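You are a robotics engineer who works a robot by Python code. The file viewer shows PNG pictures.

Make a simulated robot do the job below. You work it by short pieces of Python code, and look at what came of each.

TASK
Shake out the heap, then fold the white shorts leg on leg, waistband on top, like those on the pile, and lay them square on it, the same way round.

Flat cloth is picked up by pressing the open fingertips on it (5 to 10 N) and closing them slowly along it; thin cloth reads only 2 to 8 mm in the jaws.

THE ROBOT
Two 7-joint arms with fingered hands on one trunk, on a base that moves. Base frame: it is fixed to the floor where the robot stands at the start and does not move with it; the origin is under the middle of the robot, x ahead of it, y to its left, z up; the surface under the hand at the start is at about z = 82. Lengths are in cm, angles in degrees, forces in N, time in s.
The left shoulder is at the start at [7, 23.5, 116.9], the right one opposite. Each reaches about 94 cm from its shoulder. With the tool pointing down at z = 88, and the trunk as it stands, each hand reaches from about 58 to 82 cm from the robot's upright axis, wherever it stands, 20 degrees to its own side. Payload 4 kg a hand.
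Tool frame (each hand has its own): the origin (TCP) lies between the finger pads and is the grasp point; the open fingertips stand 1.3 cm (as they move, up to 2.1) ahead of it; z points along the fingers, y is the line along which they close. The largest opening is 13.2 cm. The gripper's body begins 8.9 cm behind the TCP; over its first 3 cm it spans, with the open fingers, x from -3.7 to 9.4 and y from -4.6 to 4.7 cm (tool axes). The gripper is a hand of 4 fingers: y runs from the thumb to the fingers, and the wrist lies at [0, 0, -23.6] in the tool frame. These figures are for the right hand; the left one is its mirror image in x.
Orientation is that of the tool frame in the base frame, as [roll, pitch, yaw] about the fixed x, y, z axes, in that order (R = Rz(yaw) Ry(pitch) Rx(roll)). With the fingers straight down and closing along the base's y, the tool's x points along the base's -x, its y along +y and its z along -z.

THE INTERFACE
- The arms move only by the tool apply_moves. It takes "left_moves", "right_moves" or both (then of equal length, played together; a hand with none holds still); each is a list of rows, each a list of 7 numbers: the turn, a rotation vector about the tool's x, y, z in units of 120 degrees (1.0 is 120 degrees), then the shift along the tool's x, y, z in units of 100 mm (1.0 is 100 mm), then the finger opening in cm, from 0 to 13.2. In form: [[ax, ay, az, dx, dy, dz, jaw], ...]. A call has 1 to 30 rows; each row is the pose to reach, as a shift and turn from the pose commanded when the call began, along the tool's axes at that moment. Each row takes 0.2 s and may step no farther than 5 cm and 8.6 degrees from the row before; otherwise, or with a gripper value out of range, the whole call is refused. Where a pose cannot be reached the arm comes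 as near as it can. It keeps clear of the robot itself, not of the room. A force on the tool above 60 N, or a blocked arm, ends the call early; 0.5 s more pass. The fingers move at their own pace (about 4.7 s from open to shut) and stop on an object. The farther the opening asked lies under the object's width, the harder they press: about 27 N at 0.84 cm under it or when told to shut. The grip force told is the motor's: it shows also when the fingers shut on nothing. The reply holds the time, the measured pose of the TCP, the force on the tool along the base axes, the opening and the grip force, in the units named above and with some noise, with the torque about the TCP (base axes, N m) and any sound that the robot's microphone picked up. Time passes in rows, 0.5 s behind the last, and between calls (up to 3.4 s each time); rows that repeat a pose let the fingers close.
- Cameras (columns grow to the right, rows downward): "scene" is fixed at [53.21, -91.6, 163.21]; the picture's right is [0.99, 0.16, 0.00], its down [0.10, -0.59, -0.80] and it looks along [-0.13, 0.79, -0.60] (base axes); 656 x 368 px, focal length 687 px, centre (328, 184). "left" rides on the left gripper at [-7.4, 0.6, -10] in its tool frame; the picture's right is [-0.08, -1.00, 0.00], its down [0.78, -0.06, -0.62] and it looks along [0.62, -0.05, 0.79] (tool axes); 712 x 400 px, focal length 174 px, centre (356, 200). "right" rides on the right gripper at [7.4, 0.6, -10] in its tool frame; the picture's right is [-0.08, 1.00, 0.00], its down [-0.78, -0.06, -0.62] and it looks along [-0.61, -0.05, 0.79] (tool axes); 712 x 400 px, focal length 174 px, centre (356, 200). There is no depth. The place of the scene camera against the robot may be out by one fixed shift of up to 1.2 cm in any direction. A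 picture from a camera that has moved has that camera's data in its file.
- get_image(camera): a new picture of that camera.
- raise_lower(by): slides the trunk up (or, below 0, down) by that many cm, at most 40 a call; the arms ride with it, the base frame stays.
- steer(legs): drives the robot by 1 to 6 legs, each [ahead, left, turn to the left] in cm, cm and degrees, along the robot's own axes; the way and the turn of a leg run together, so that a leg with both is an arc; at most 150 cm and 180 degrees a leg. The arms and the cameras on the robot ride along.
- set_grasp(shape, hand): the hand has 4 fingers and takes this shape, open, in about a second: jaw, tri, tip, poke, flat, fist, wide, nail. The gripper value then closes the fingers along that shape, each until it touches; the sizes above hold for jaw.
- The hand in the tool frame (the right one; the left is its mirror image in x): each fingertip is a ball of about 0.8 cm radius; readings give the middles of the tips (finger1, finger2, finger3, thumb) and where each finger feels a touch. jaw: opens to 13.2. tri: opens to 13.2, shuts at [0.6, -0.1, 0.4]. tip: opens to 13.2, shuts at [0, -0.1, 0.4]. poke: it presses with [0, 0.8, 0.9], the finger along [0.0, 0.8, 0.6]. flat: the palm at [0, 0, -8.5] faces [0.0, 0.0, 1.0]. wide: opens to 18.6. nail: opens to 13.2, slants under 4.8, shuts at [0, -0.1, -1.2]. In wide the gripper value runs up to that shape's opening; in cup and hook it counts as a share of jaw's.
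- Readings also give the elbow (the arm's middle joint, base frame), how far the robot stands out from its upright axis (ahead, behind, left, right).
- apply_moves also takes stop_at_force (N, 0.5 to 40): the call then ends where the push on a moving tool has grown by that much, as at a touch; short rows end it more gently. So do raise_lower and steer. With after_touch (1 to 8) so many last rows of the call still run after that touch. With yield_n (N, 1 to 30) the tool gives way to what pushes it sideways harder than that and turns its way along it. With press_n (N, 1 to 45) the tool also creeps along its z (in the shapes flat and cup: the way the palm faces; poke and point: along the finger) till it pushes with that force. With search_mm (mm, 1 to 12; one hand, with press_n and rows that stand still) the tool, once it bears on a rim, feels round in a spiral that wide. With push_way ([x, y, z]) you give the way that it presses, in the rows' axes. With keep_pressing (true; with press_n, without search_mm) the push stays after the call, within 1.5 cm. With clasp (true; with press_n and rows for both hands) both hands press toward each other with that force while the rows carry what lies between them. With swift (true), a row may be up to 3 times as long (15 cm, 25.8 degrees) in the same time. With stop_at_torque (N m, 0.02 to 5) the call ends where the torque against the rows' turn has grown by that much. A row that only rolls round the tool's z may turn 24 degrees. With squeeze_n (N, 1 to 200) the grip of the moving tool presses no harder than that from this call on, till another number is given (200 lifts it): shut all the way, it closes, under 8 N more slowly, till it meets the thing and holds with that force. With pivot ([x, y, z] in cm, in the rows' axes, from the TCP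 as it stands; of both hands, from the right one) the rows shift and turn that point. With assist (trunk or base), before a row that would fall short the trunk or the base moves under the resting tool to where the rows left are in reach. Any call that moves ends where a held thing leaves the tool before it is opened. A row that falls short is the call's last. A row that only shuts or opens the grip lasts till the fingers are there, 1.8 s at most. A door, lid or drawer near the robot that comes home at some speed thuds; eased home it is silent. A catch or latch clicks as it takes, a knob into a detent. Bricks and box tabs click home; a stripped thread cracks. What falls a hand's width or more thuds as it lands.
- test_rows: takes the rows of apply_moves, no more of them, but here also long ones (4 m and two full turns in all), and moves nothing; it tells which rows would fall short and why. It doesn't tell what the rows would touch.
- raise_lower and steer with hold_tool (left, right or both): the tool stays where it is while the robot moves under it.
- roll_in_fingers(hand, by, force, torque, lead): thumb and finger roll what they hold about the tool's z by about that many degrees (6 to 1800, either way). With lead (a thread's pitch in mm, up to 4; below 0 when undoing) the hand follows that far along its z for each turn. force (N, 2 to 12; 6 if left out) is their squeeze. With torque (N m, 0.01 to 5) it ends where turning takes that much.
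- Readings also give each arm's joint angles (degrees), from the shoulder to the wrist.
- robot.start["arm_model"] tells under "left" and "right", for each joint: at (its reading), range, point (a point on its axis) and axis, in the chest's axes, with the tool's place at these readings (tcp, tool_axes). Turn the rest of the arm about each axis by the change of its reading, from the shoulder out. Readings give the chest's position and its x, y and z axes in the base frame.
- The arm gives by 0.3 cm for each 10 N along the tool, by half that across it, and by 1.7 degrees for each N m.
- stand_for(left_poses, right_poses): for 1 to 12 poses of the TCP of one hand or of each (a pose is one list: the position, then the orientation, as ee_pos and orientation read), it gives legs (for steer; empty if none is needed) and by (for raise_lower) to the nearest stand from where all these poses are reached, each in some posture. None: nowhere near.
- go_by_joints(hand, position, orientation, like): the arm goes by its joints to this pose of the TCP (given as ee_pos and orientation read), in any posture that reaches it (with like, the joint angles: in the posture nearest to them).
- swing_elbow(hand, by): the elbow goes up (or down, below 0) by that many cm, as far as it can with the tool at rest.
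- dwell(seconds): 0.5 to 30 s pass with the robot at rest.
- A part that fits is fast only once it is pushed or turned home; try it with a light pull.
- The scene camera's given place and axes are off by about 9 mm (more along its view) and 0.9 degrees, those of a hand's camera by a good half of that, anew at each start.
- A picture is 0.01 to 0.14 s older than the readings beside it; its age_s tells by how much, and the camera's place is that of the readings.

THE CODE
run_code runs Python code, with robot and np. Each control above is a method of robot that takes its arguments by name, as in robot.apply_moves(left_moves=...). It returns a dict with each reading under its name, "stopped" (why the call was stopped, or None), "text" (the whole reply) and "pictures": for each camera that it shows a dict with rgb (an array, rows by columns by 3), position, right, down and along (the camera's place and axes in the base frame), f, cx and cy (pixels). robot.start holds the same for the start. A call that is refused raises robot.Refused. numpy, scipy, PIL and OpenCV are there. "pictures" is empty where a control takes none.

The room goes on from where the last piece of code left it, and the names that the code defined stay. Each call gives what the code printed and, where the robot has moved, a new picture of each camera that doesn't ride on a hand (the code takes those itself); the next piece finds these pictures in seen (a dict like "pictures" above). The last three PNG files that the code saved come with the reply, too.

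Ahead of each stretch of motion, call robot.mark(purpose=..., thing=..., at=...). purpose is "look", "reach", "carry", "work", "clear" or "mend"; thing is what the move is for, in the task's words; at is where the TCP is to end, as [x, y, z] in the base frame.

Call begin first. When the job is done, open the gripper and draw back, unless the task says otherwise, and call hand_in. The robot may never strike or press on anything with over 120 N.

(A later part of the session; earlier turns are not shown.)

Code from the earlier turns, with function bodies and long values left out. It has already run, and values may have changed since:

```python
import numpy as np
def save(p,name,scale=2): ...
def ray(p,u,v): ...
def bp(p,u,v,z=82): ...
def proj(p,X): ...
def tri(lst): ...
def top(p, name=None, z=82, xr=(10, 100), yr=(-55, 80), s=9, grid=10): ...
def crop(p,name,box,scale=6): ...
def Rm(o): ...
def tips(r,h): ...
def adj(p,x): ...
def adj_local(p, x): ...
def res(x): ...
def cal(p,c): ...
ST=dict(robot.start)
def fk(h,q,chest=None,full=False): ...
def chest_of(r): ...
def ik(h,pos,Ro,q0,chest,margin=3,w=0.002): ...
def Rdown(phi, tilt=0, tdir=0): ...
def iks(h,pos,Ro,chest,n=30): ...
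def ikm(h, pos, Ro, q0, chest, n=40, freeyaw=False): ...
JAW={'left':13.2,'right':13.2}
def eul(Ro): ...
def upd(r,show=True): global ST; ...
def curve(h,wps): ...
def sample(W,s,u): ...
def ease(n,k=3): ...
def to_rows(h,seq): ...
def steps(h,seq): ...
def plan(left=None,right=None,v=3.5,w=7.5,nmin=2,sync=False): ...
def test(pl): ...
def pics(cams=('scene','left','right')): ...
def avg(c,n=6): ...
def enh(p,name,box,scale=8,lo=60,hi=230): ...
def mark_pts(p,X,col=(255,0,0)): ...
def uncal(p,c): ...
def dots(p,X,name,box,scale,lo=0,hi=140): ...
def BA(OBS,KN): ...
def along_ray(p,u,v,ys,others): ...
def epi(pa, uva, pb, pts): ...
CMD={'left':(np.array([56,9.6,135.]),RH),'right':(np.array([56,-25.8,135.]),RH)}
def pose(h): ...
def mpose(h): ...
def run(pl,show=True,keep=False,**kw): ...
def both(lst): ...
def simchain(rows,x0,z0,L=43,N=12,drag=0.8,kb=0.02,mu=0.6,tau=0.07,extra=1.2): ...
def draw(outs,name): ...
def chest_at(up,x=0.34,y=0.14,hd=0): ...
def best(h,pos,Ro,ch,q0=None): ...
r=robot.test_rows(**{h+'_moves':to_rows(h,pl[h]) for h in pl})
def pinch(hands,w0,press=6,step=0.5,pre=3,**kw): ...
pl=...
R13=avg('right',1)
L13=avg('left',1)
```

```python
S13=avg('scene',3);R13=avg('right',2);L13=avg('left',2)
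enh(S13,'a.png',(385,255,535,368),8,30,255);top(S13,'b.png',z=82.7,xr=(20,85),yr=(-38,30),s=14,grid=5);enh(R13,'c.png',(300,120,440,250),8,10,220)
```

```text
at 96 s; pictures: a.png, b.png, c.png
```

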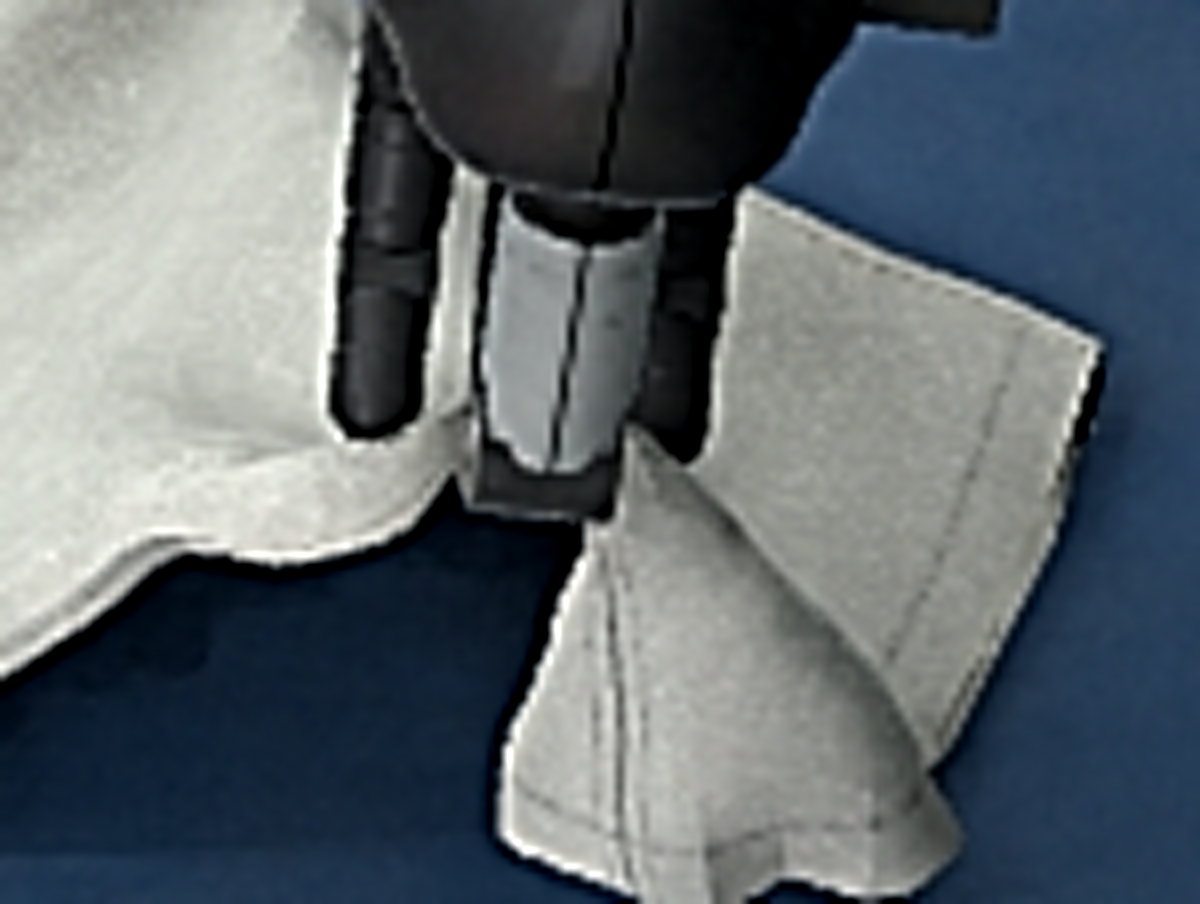

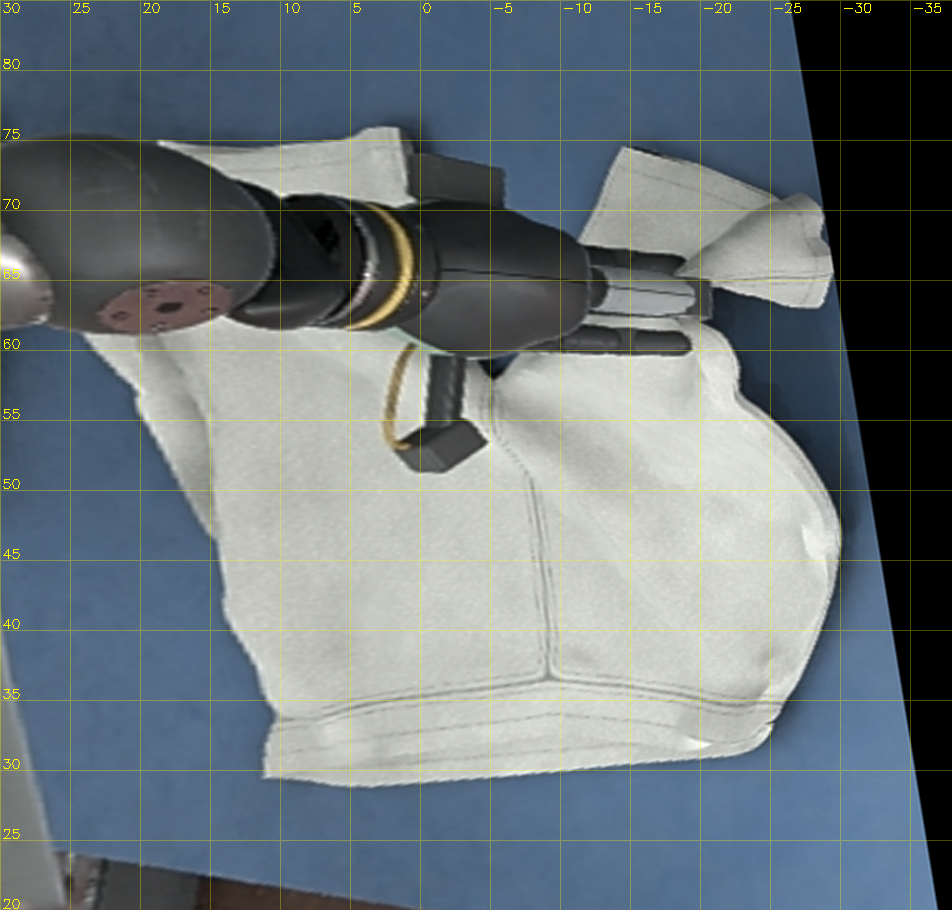

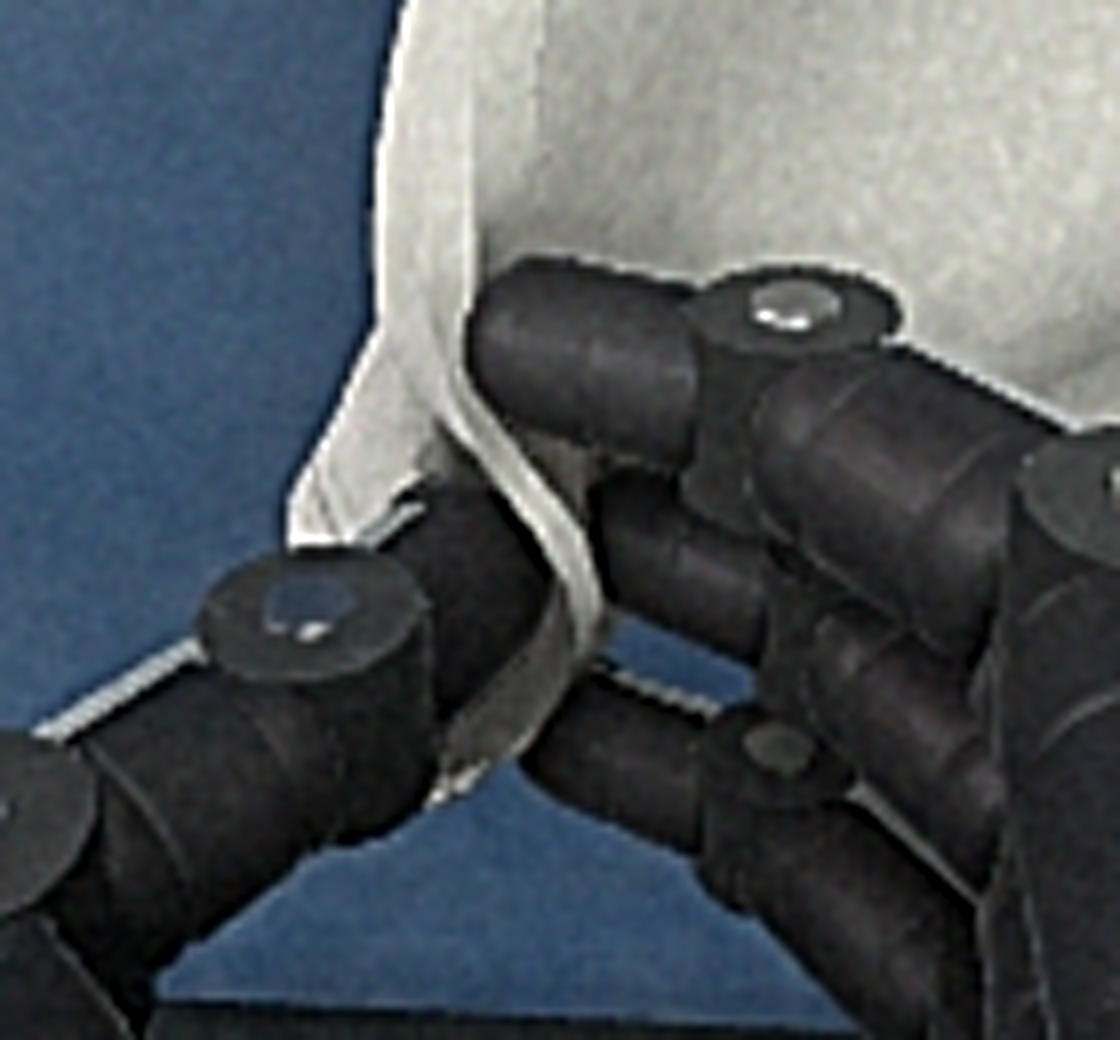

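```python
robot.mark(purpose='work',thing='spread the legs of the white shorts',at=[60,-31,85.5])
pl=plan(right=[([64,-33,94],Rdown(100,20,0),0),([62.3,-32.3,89.5],Rdown(105,25,20),0),([59.5,-31,85.8],Rdown(105,20,40),0)],left=[([70.5,22.5,86],Rdown(90),0)],v=2.0,w=6)
r=robot.test_rows(**{h+'_moves':to_rows(h,pl[h]) for h in pl});print(len(pl['left']),r['text'][:30])
if 'every row is in reach' in r['text']:
    run(pl)
    R13=avg('right',1);S13=avg('scene',1);save(R13,'right.png');top(R13,'b.png',z=82.7,xr=(45,85),yr=(-45,5),s=20,grid=5)
```

```text
16 every row is in reach
left fin
t 99.6 stopped None
  left [70.5, 22.42, 86.03] [-179.9, 0.1, -179.8] F [-0.5, -1.0, 0.2] w 0.35 g 16.6 q [99.6, 10.5, -134.1, 45.3, -63.5, 35.6, -140.0]
  right [59.5, -30.96, 85.79] [171.3, 18.0, -166.3] F [0.3, -0.2, 0.4] w 0.26 g 15.7 q [104.8, 57.3, -121.2, 98.9, -50.3, 4.4, 26.8]
  > left joints allow a turn about the tool's z of: [40.0, -340.0]
  > right joints allow a turn about the tool's z of: [150.0, -200.0]
  > robot x, y, heading: [0.34, 0.14, -0.1]
at 100 s; pictures: scene, right.png, b.png
```

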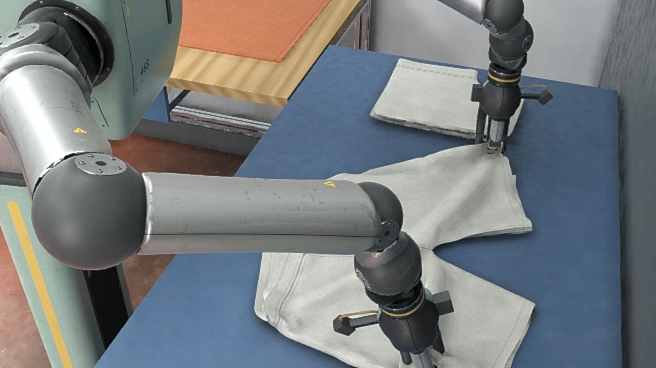

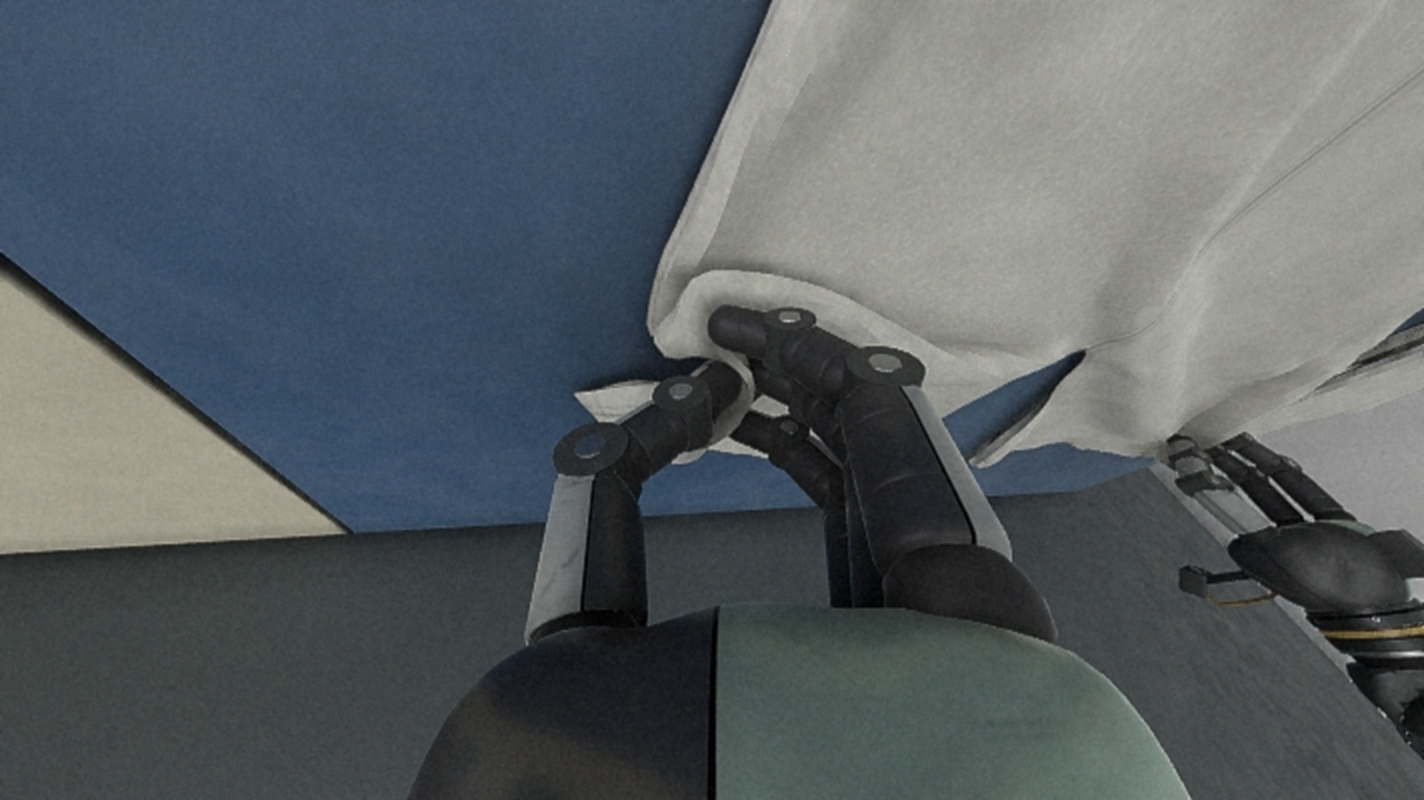

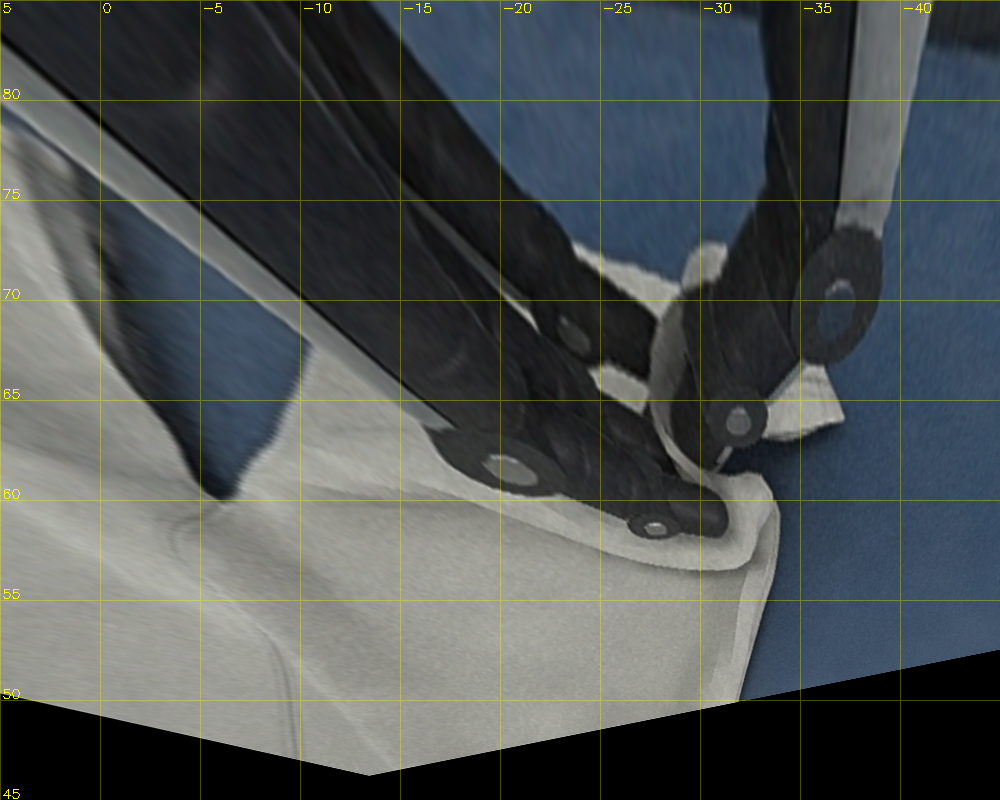

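```python
S13=avg('scene',2);L13=avg('left',2)
top(S13,'a.png',z=82.7,xr=(20,85),yr=(-38,30),s=14,grid=5);top(L13,'b.png',z=82.7,xr=(20,85),yr=(-45,30),s=14,grid=5)
```

```text
at 100 s; pictures: a.png, b.png
```

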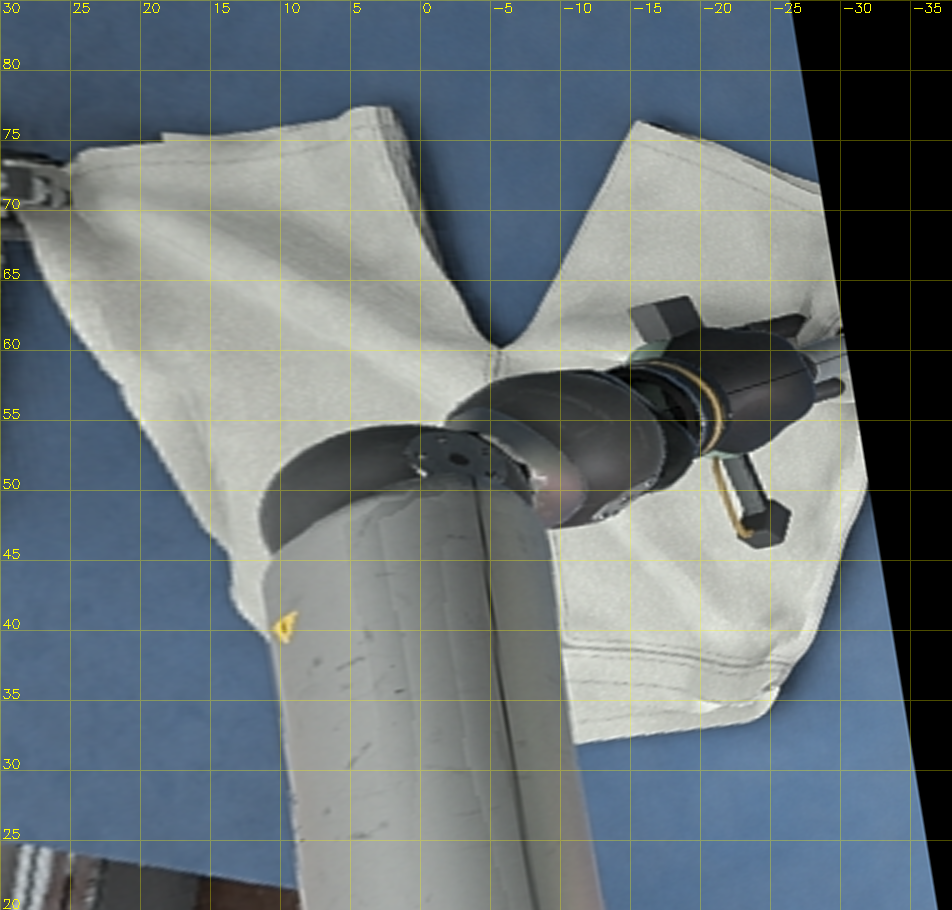

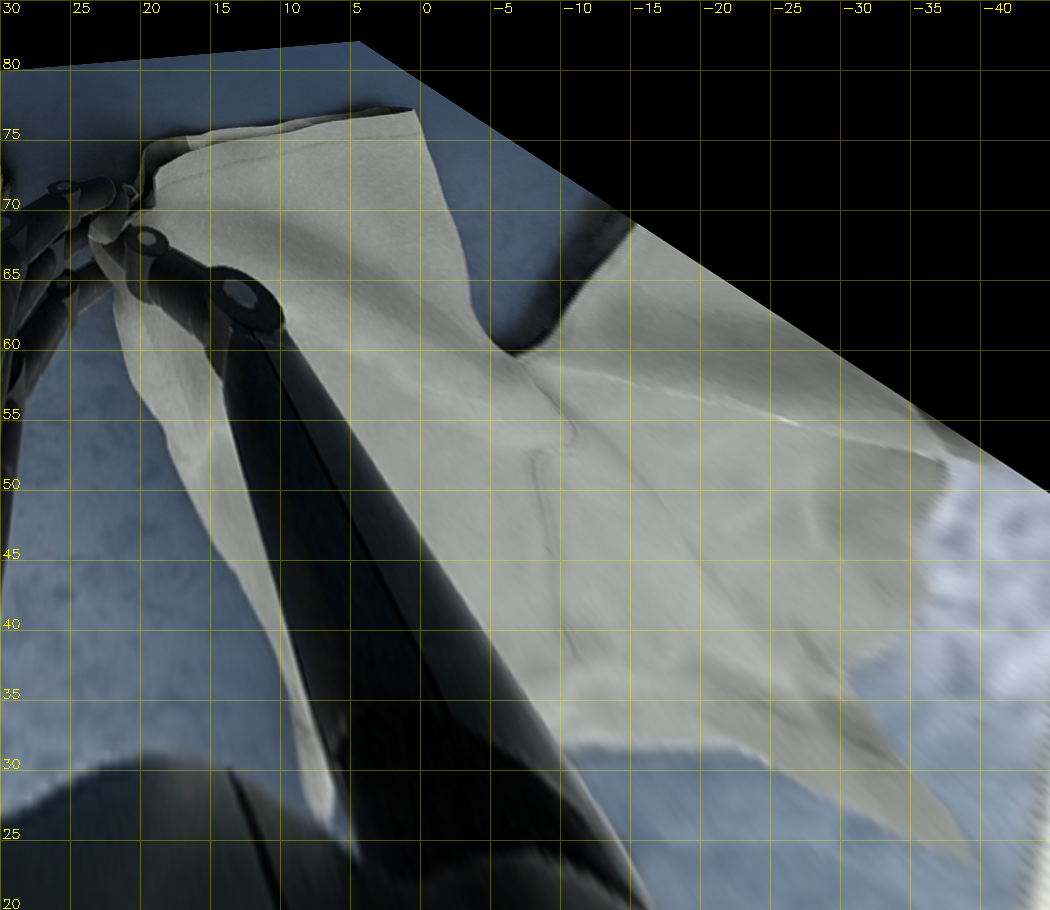

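```python
robot.mark(purpose='work',thing='spread the legs of the white shorts',at=[68.5,-30.8,85])
pl=plan(right=[([68.5,-30.8,85],Rdown(100,12,40),0)],v=1.6)
Rr=Rdown(100,12,40)
pl['right']+=[(np.array([68.5,-30.8,85]),Rr,2.5),(np.array([68.5,-30.8,86]),Rr,3.7),(np.array([68,-30.6,88]),Rr,3.7),(np.array([66.5,-30,91]),Rr,3.7),(np.array([64,-29,94]),Rr,3.7)]
n=len(pl['right'])-5
run({'right':pl['right'][:n]},False)
robot.mark(purpose='clear',thing='right leg of the white shorts',at=[64,-29,94])
run({'right':pl['right'][n:]})
R13=avg('right',1);S13=avg('scene',1);save(R13,'right.png');top(R13,'b.png',z=82.7,xr=(45,85),yr=(-45,5),s=20,grid=5)
```

```text
t 103.3 stopped None
  left [70.46, 22.44, 86.01] [-179.9, 0.1, -179.8] F [-0.2, -0.5, 0.1] w 0.35 g 16.2 q [99.5, 10.4, -134.1, 45.3, -63.5, 35.6, -140.0]
  right [63.98, -29.08, 94.15] [174.0, 10.6, -170.3] F [0.4, 0.3, 0.4] w 3.71 g 0.1 q [112.2, 43.1, -119.6, 85.1, -64.5, 16.5, 33.1]
  > right joints allow a turn about the tool's z of: [140.0, -210.0]
  > robot x, y, heading: [0.34, 0.14, -0.1]
at 104 s; pictures: scene, right.png, b.png
```

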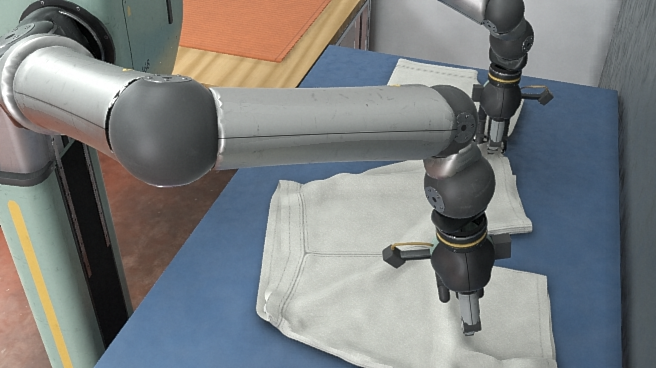

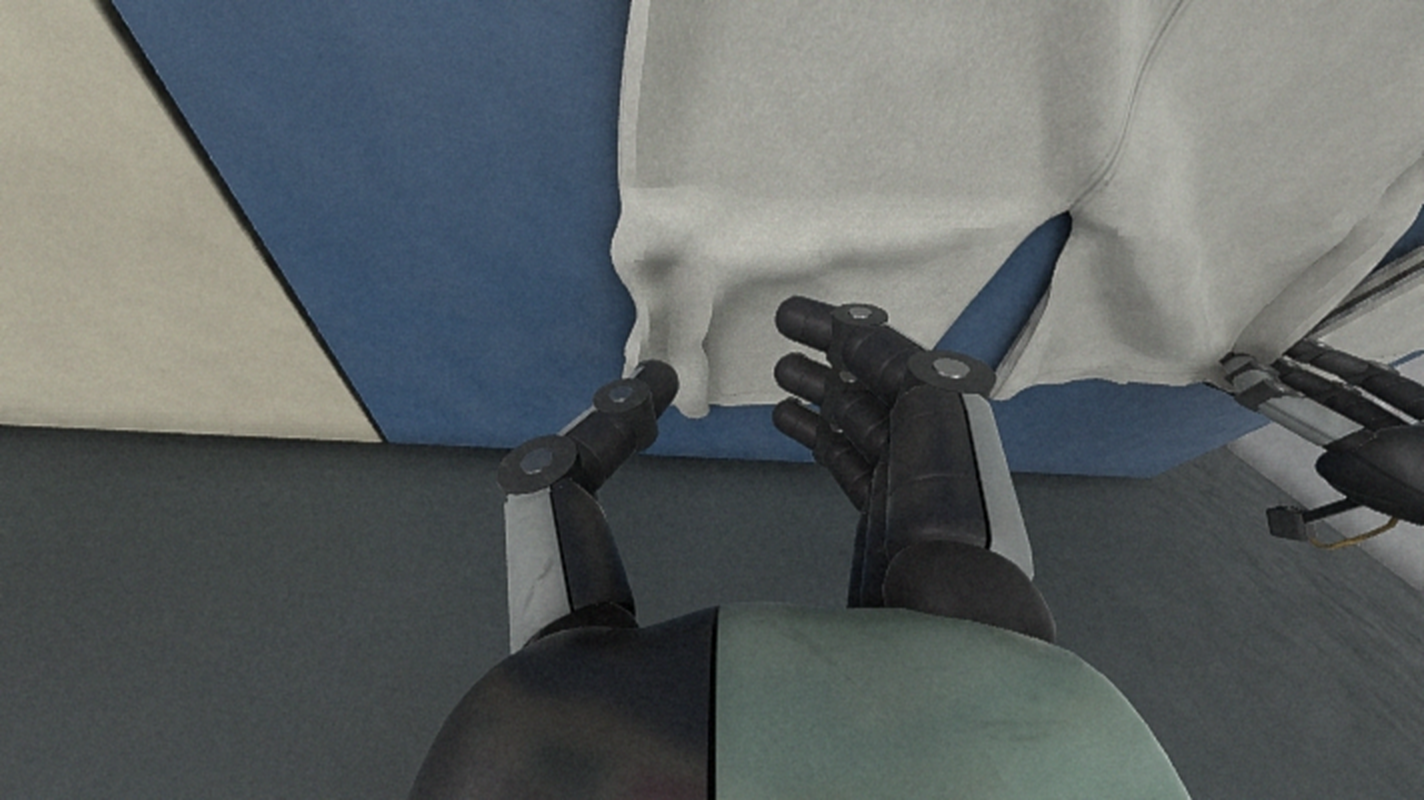

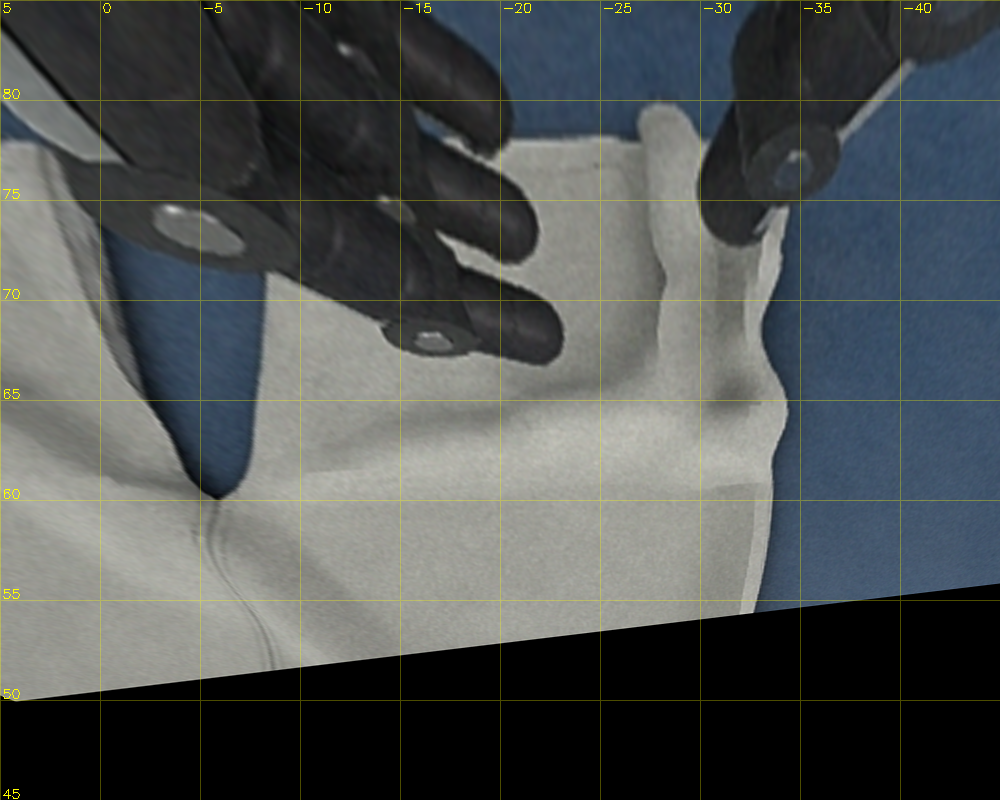

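```python
robot.mark(purpose='reach',thing='left waist corner of the white shorts',at=[34.5,8.5,83.5])
pl=plan(right=[([48,-12,98],Rdown(97),3.7),([35,7,93],Rdown(97),3.7)],v=4)
r=robot.test_rows(**{h+'_moves':to_rows(h,pl[h]) for h in pl});print(len(pl['right']),r['text'][:300])
if 'every row is in reach' in r['text']:
    run(pl)
    R14=avg('right',3);S14=avg('scene',3);L14=avg('left',3);save(R14,'right.png');top(R14,'b.png',z=82.7,xr=(25,55),yr=(-15,25),s=25,grid=5);top(S14,'c.png',z=82.7,xr=(20,85),yr=(-38,30),s=14,grid=5)
```

```text
16 every row is in reach
right fingertips at the last pose, as now bent (base frame): [[32.5, 9.4, 92.6], [34.7, 9.7, 92.6], [37.0, 9.9, 92.6], [35.4, 4.3, 92.8]]
t 107.8 stopped None
  left [70.53, 22.57, 85.96] [-179.8, 0.1, -179.8] F [0.0, -0.4, 0.0] w 0.35 g 16.1 q [99.5, 10.4, -134.1, 45.3, -63.5, 35.6, -140.0]
  right [35.12, 7.02, 93.03] [179.8, -0.4, -173.1] F [0.4, -0.1, -0.1] w 3.73 g 0.1 q [113.1, -1.0, -103.5, 115.0, -67.4, 15.3, 109.3]
  > right joints allow a turn about the tool's z of: [60.0, -290.0]
  > robot x, y, heading: [0.34, 0.14, -0.1]
at 108 s; pictures: scene, right.png, b.png, c.png
```

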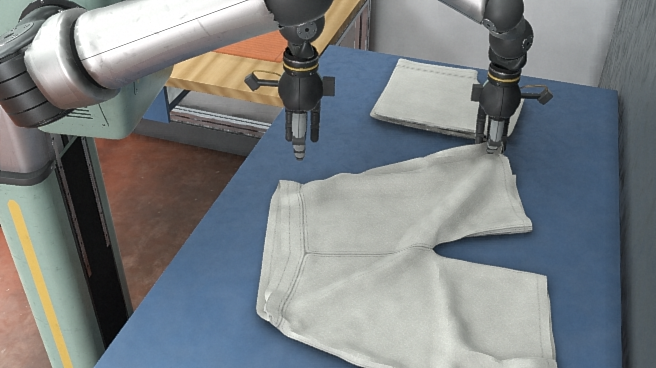

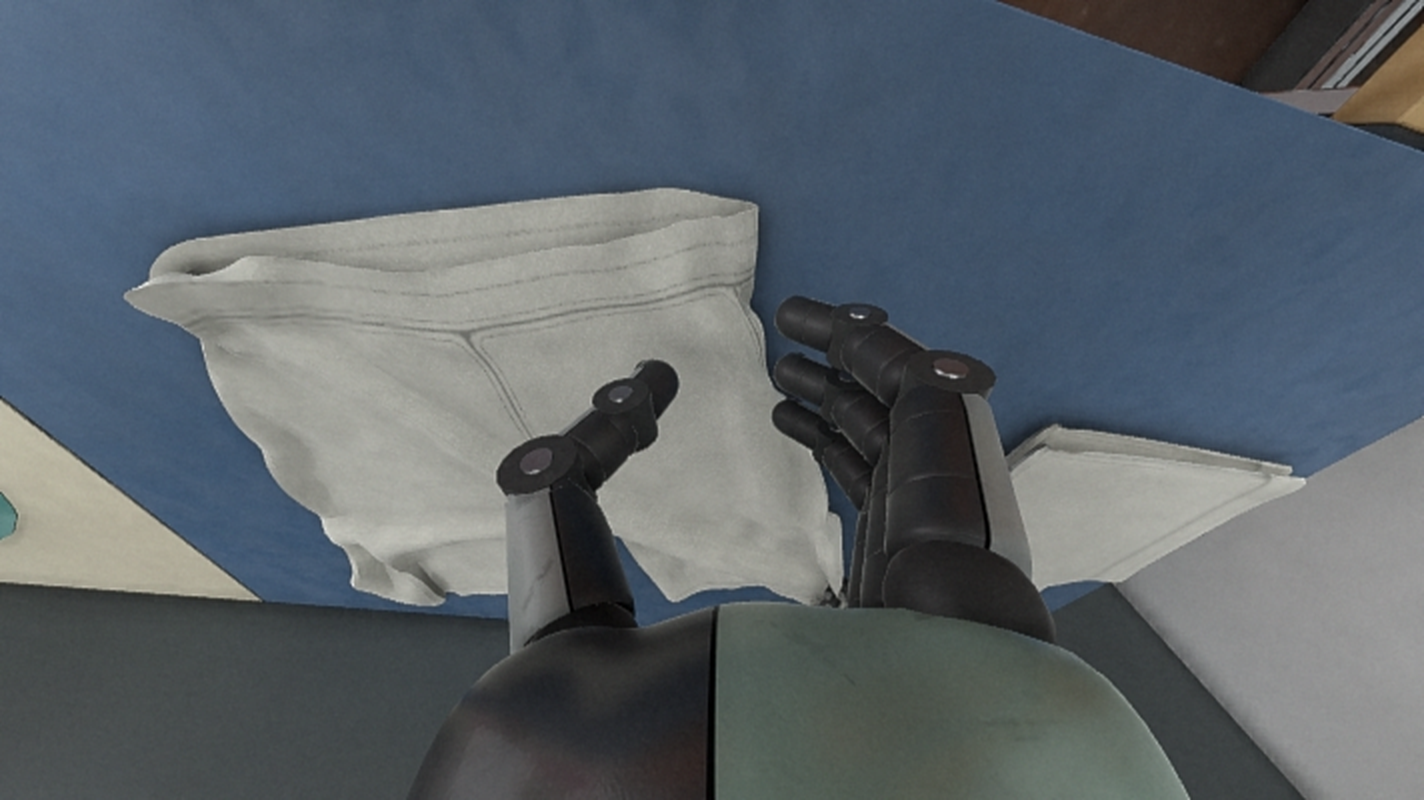

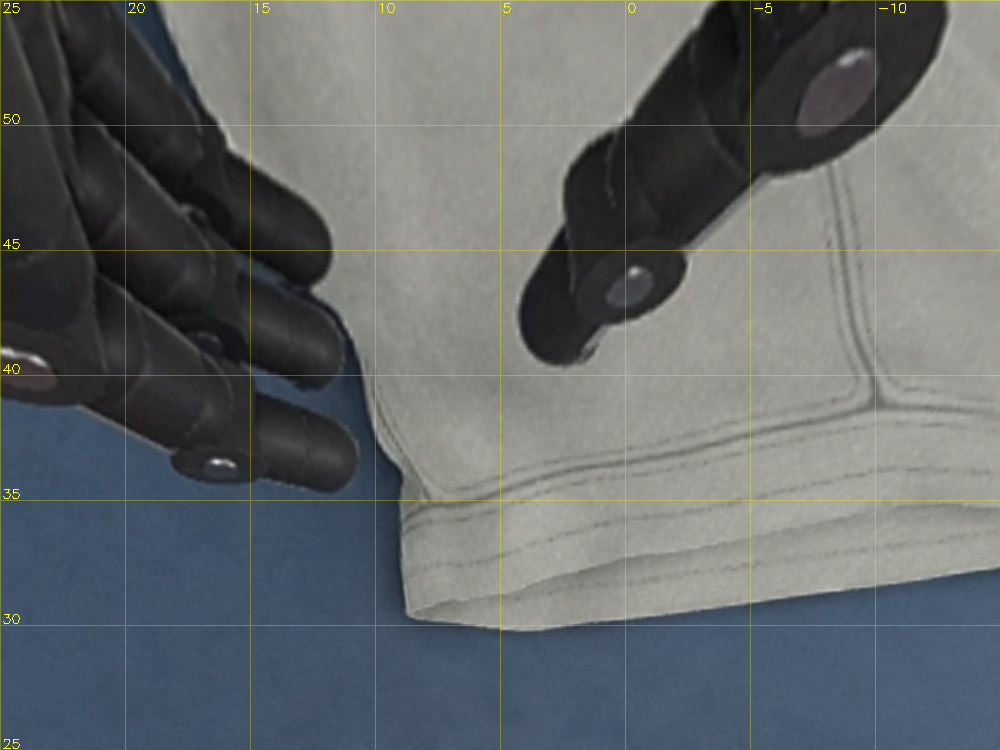

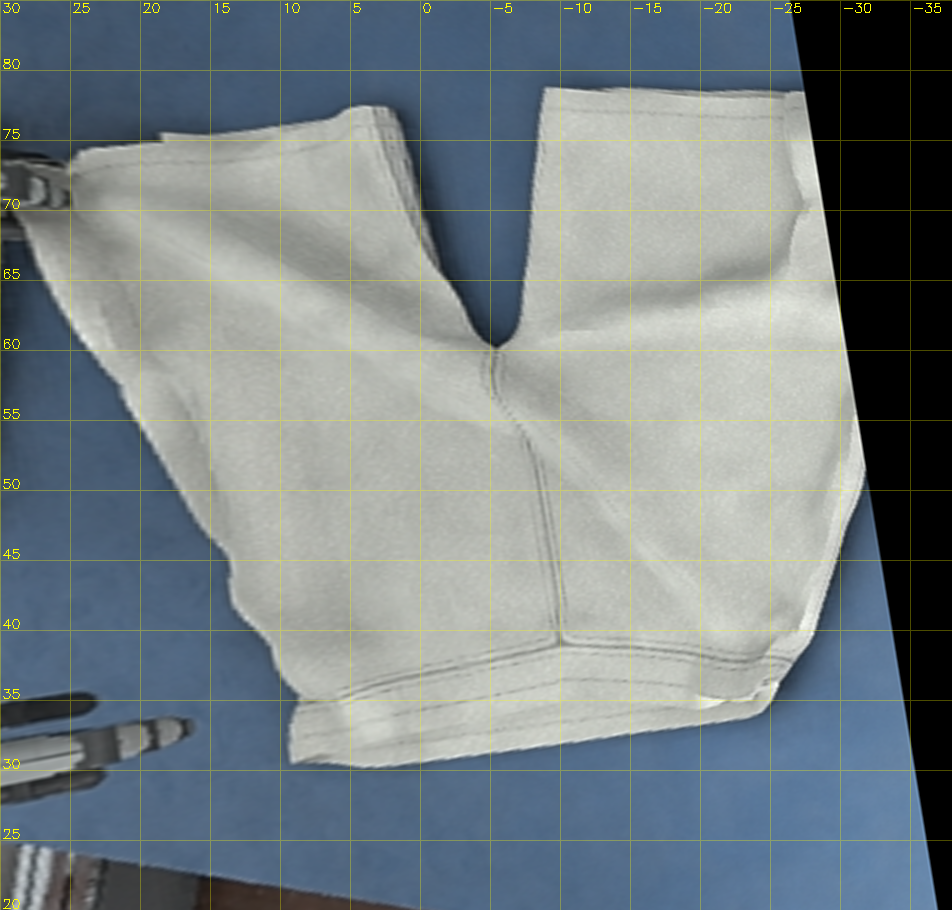

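```python
pl=plan(right=[([33.6,7.6,87],Rdown(97),3.7),([33.5,7.6,83.8],Rdown(97),3.7)],v=2.4)
r=robot.test_rows(**{h+'_moves':to_rows(h,pl[h]) for h in pl});print(len(pl['right']),r['text'][:30])
if 'every row is in reach' in r['text']:
    run(pl,False)
    Ra=avg('right',1);enh(Ra,'a.png',(260,90,460,260),5,10,220)
    pinch(['right'],3.7,squeeze_n=16)
    Ra=avg('right',1);enh(Ra,'b.png',(260,90,460,260),5,10,220)
    S15=avg('scene',2);top(S15,'c.png',z=82.7,xr=(20,85),yr=(-38,30),s=14,grid=5)
```

```text
6 every row is in reach
right fi
t 113.3 stopped None
  left [70.51, 22.58, 85.98] [-179.8, 0.1, -179.8] F [0.1, -0.5, 0.1] w 0.35 g 15.1 q [99.5, 10.4, -134.2, 45.2, -63.4, 35.7, -140.0]
  right [33.53, 7.59, 83.2] [-179.8, 0.1, -173.1] F [0.6, -1.2, 6.1] w 0.86 g 15.9 q [103.2, -7.0, -112.9, 112.0, -62.9, 3.1, 110.3]
  > right_touch: [-, [0.03, 1.1, 1.4], -, -]
  > right joints allow a turn about the tool's z of: [60.0, -190.0]
  > robot x, y, heading: [0.34, 0.14, -0.1]
right [[2.28, 0.54, 0.31], [0.04, 1.23, 0.36], [-2.29, 0.59, 0.25], [-0.02, -0.66, 0.02]]
at 113 s; pictures: scene, a.png, b.png, c.png
```

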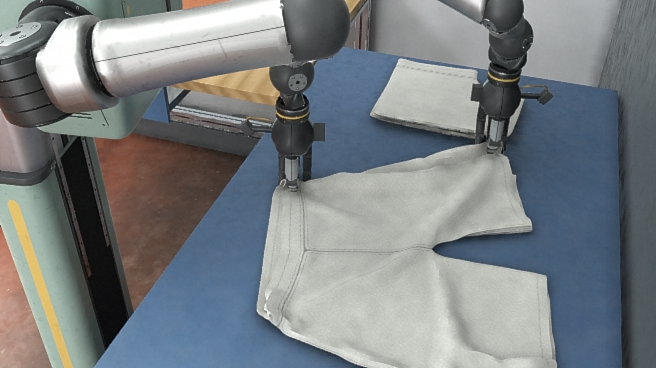

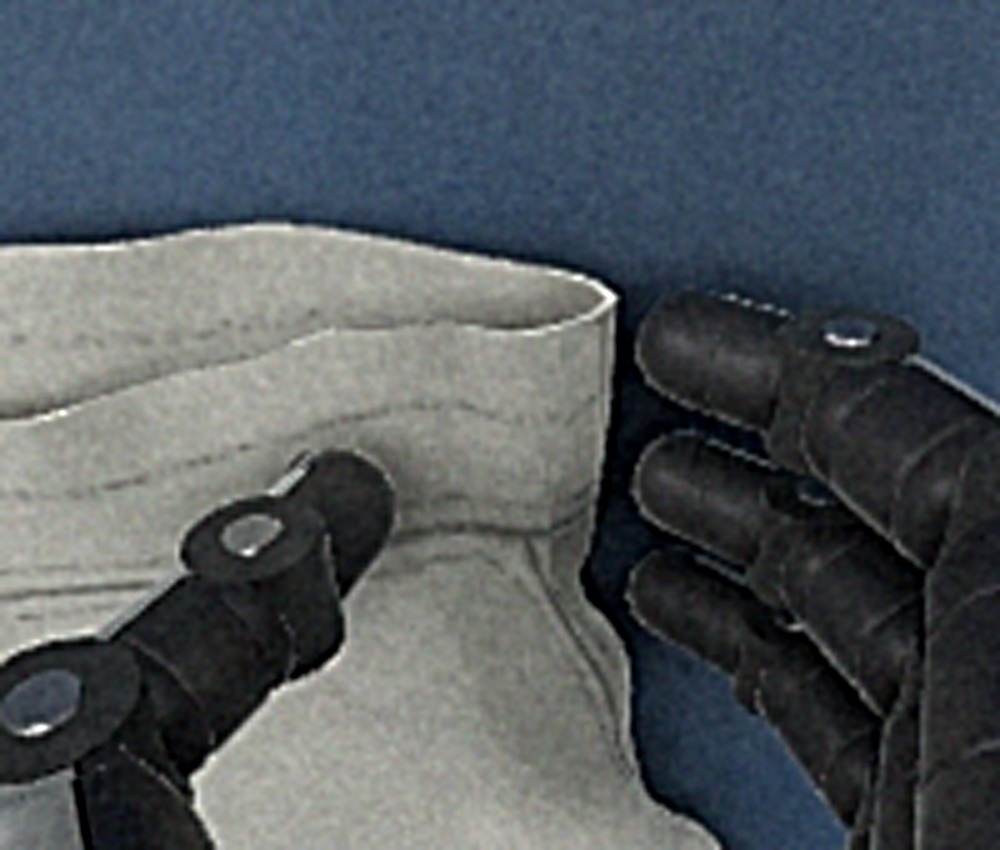

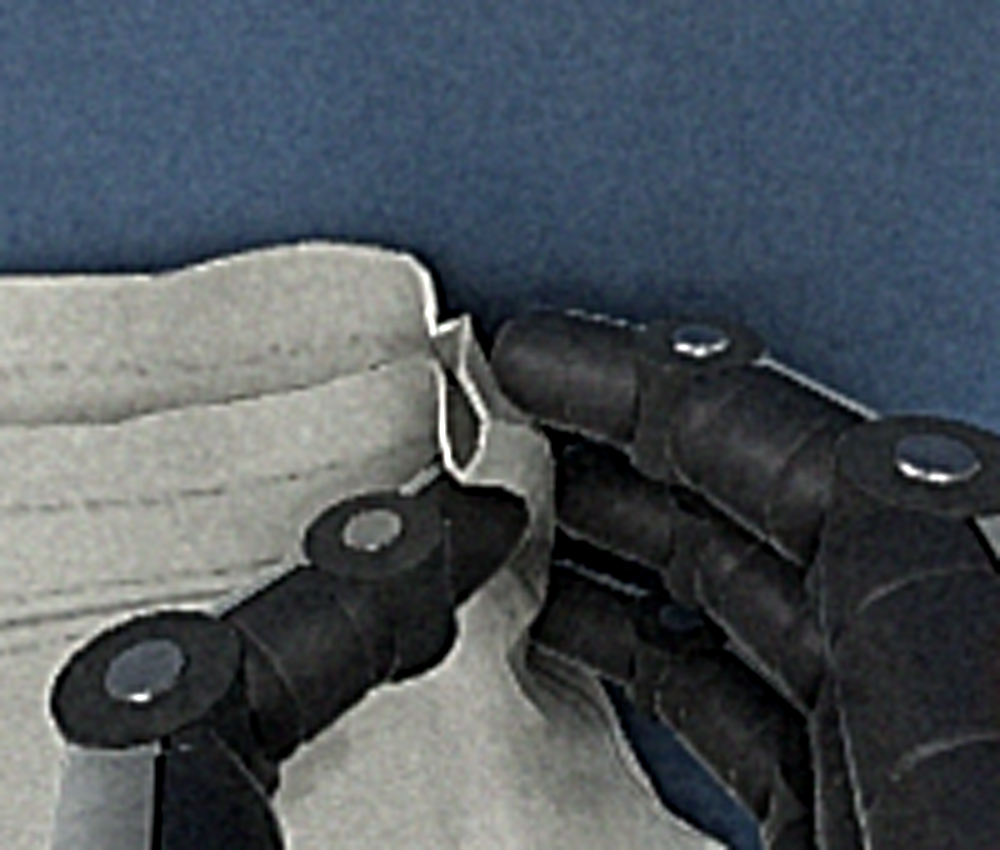

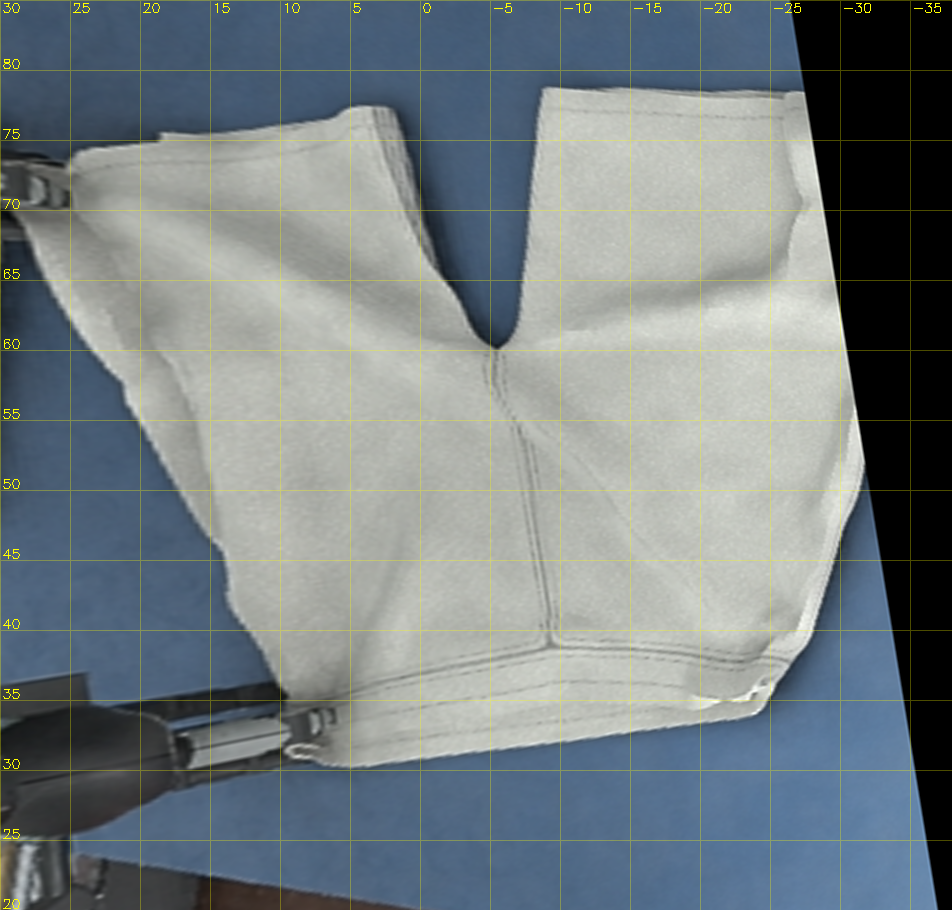

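```python
O=np.array([32.6,-8.4]);ang=6.5
dv=np.array([np.cos(np.radians(ang)),np.sin(np.radians(ang))]);nv=np.array([-dv[1],dv[0]])
def AS(a,s,z): return np.r_[O+a*dv+s*nv,z]
def toAS(p): return np.array([(np.array(p[:2])-O)@dv,(np.array(p[:2])-O)@nv])
print(toAS(ST['left_ee_pos']),toAS(ST['right_ee_pos']))
aL,aR=41.2,2.7
pl=plan(left=[(AS(aL,24.5,91),Rdown(99),0),(AS(aL,19.5,97.5),Rdown(110),0)],right=[(AS(aR,14,87.5),Rdown(103),0),(AS(aR,10,92),Rdown(110),0)],v=2.2,sync=True)
r=robot.test_rows(**{h+'_moves':to_rows(h,pl[h]) for h in pl});print(len(pl['right']),r['text'][:30])
th=-2*np.arctan((19.5-10)/(aL-aR));c=O+dv*(aR-10/np.tan(-th/2));print(np.degrees(th),c)
b=np.array(ST['robot x, y, heading'][:2]);rel=b-c;leg=[float(-th*rel[1]),float(th*rel[0]),float(np.degrees(th))];print(leg)
nb=c+np.array([[np.cos(th),-np.sin(th)],[np.sin(th),np.cos(th)]])@rel;ch=chest_at(4,*nb,np.degrees(th));print(nb)
print(best('left',AS(aL,-26.6,85.5),Rdown(96,15,0),ch),best('right',AS(aR,-15.2,85.5),Rdown(96,20,96),ch))
if 'every row is in reach' in r['text']:
    robot.mark(purpose='work',thing='fold the white shorts leg on leg',at=[float(a) for a in AS(aL,-26.6,85.5)])
    run(pl)
    S15=avg('scene',1);top(S15,'c.png',z=82.7,xr=(20,85),yr=(-38,30),s=14,grid=5)
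```

```text
[41.2 26.5] [ 2.7 15.8]
10 every row is in reach
left fin
-27.7220551260423 [ -5.  -12.7]
[6.203840341715902, -2.5755651301760176, -27.7220551260423]
[ 5.7 -3.8]
(array([  91.3,  -10.6, -132.5,   24.5,  -64.8,   24.7, -101.7]), np.float64(0.01593283143159232), np.float64(12.377531361663292)) (array([  99.5,   29. , -113.3,  120.2,  -53.1,    9.4,   56.5]), np.float64(0.00038525284008290937), np.float64(23.790984841291902))
t 115.8 stopped None
  left [71.43, 15.54, 97.49] [179.9, -0.5, -160.3] F [0.1, -0.4, -0.3] w 0.19 g 15.8 q [107.8, -2.8, -143.2, 35.5, -70.7, 53.8, -121.2]
  right [34.14, 1.81, 91.71] [-179.8, -0.1, -160.0] F [0.8, 0.3, -0.3] w 0.35 g 15.7 q [114.1, 5.3, -107.2, 124.3, -64.7, 11.7, 97.9]
  > left joints allow a turn about the tool's z of: [60.0, -300.0]
  > right joints allow a turn about the tool's z of: [70.0, -280.0]
  > robot x, y, heading: [0.34, 0.14, -0.1]
at 116 s; pictures: scene, c.png
```

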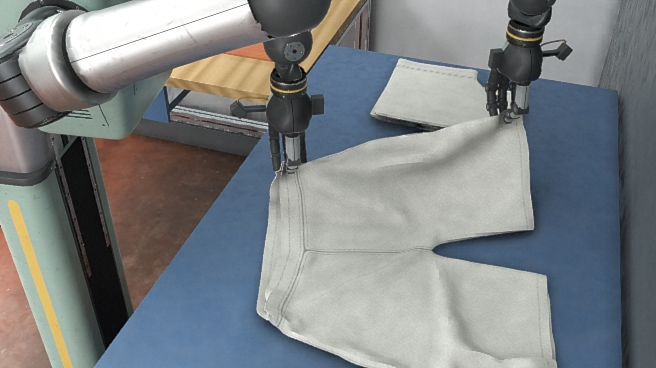

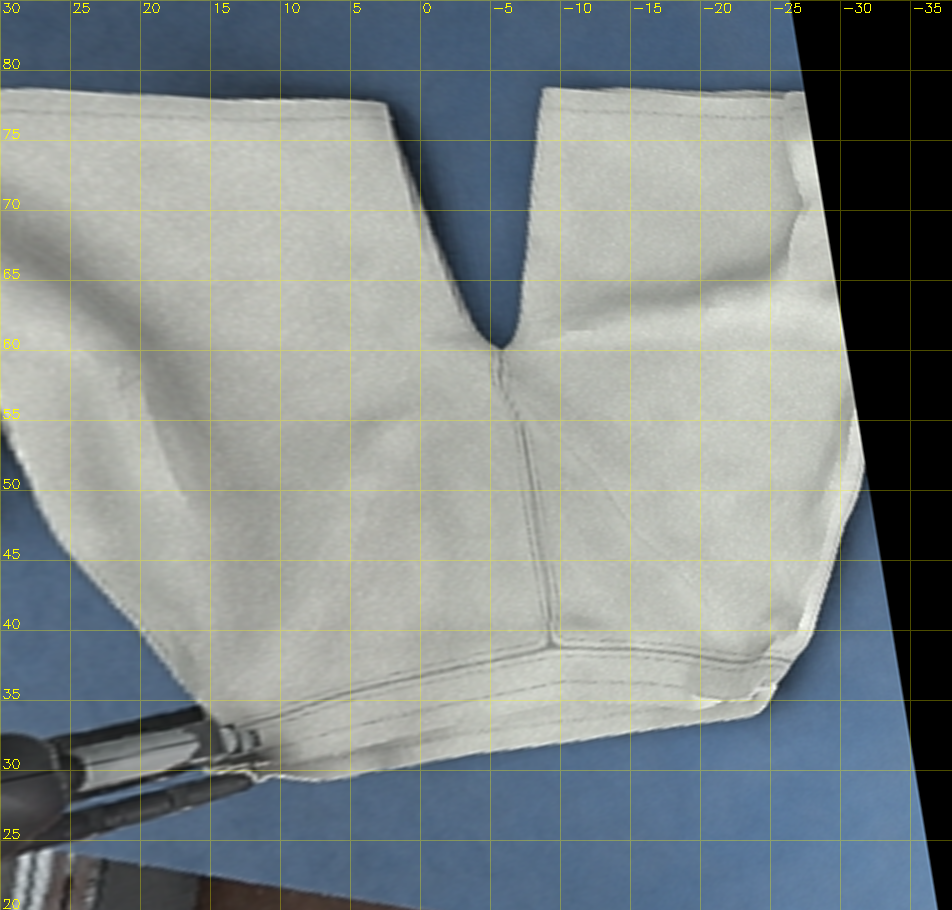

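```python
sL,sR=18.3,9.2
pl=plan(left=[(AS(aL,sL,99),Rdown(110,14,20),0)],right=[(AS(aR,sR,92.7),Rdown(110),0)],v=2.2,w=6)
run(pl,False)
th=-2*np.arctan((sL-sR)/(aL-aR));c=O+dv*(aR-sR/np.tan(-th/2))
b=np.array(ST['robot x, y, heading'][:2]);rel=b-c;leg=[float(-th*rel[1]),float(th*rel[0]),float(np.degrees(th))];print(leg)
upd(robot.steer(legs=[leg]))
print(toAS(ST['left_ee_pos']),toAS(ST['right_ee_pos']))
S15=avg('scene',1);R15=avg('right',1);L15=avg('left',1);save(R15,'right.png');save(L15,'left.png')
```

```text
[5.867849030847614, -1.7316012869003325, -26.597140660988565]
t 120.1 stopped None
  left [75.49, -21.99, 99.18] [179.9, 14.4, 173.3] F [-1.0, -0.1, -1.2] w 0.19 g 16.1 q [114.0, 9.9, -123.9, 63.8, -69.3, 19.9, -106.2]
  right [36.25, -17.26, 92.75] [179.7, 0.0, 173.4] F [1.0, 0.2, -0.3] w 0.29 g 16.3 q [115.1, 7.5, -106.3, 125.7, -64.9, 12.7, 97.5]
  > robot x, y, heading: [5.29, -3.0, -26.7]
[ 41.1 -18.4] [ 2.6 -9.2]
at 121 s; pictures: scene, right.png, left.png
```

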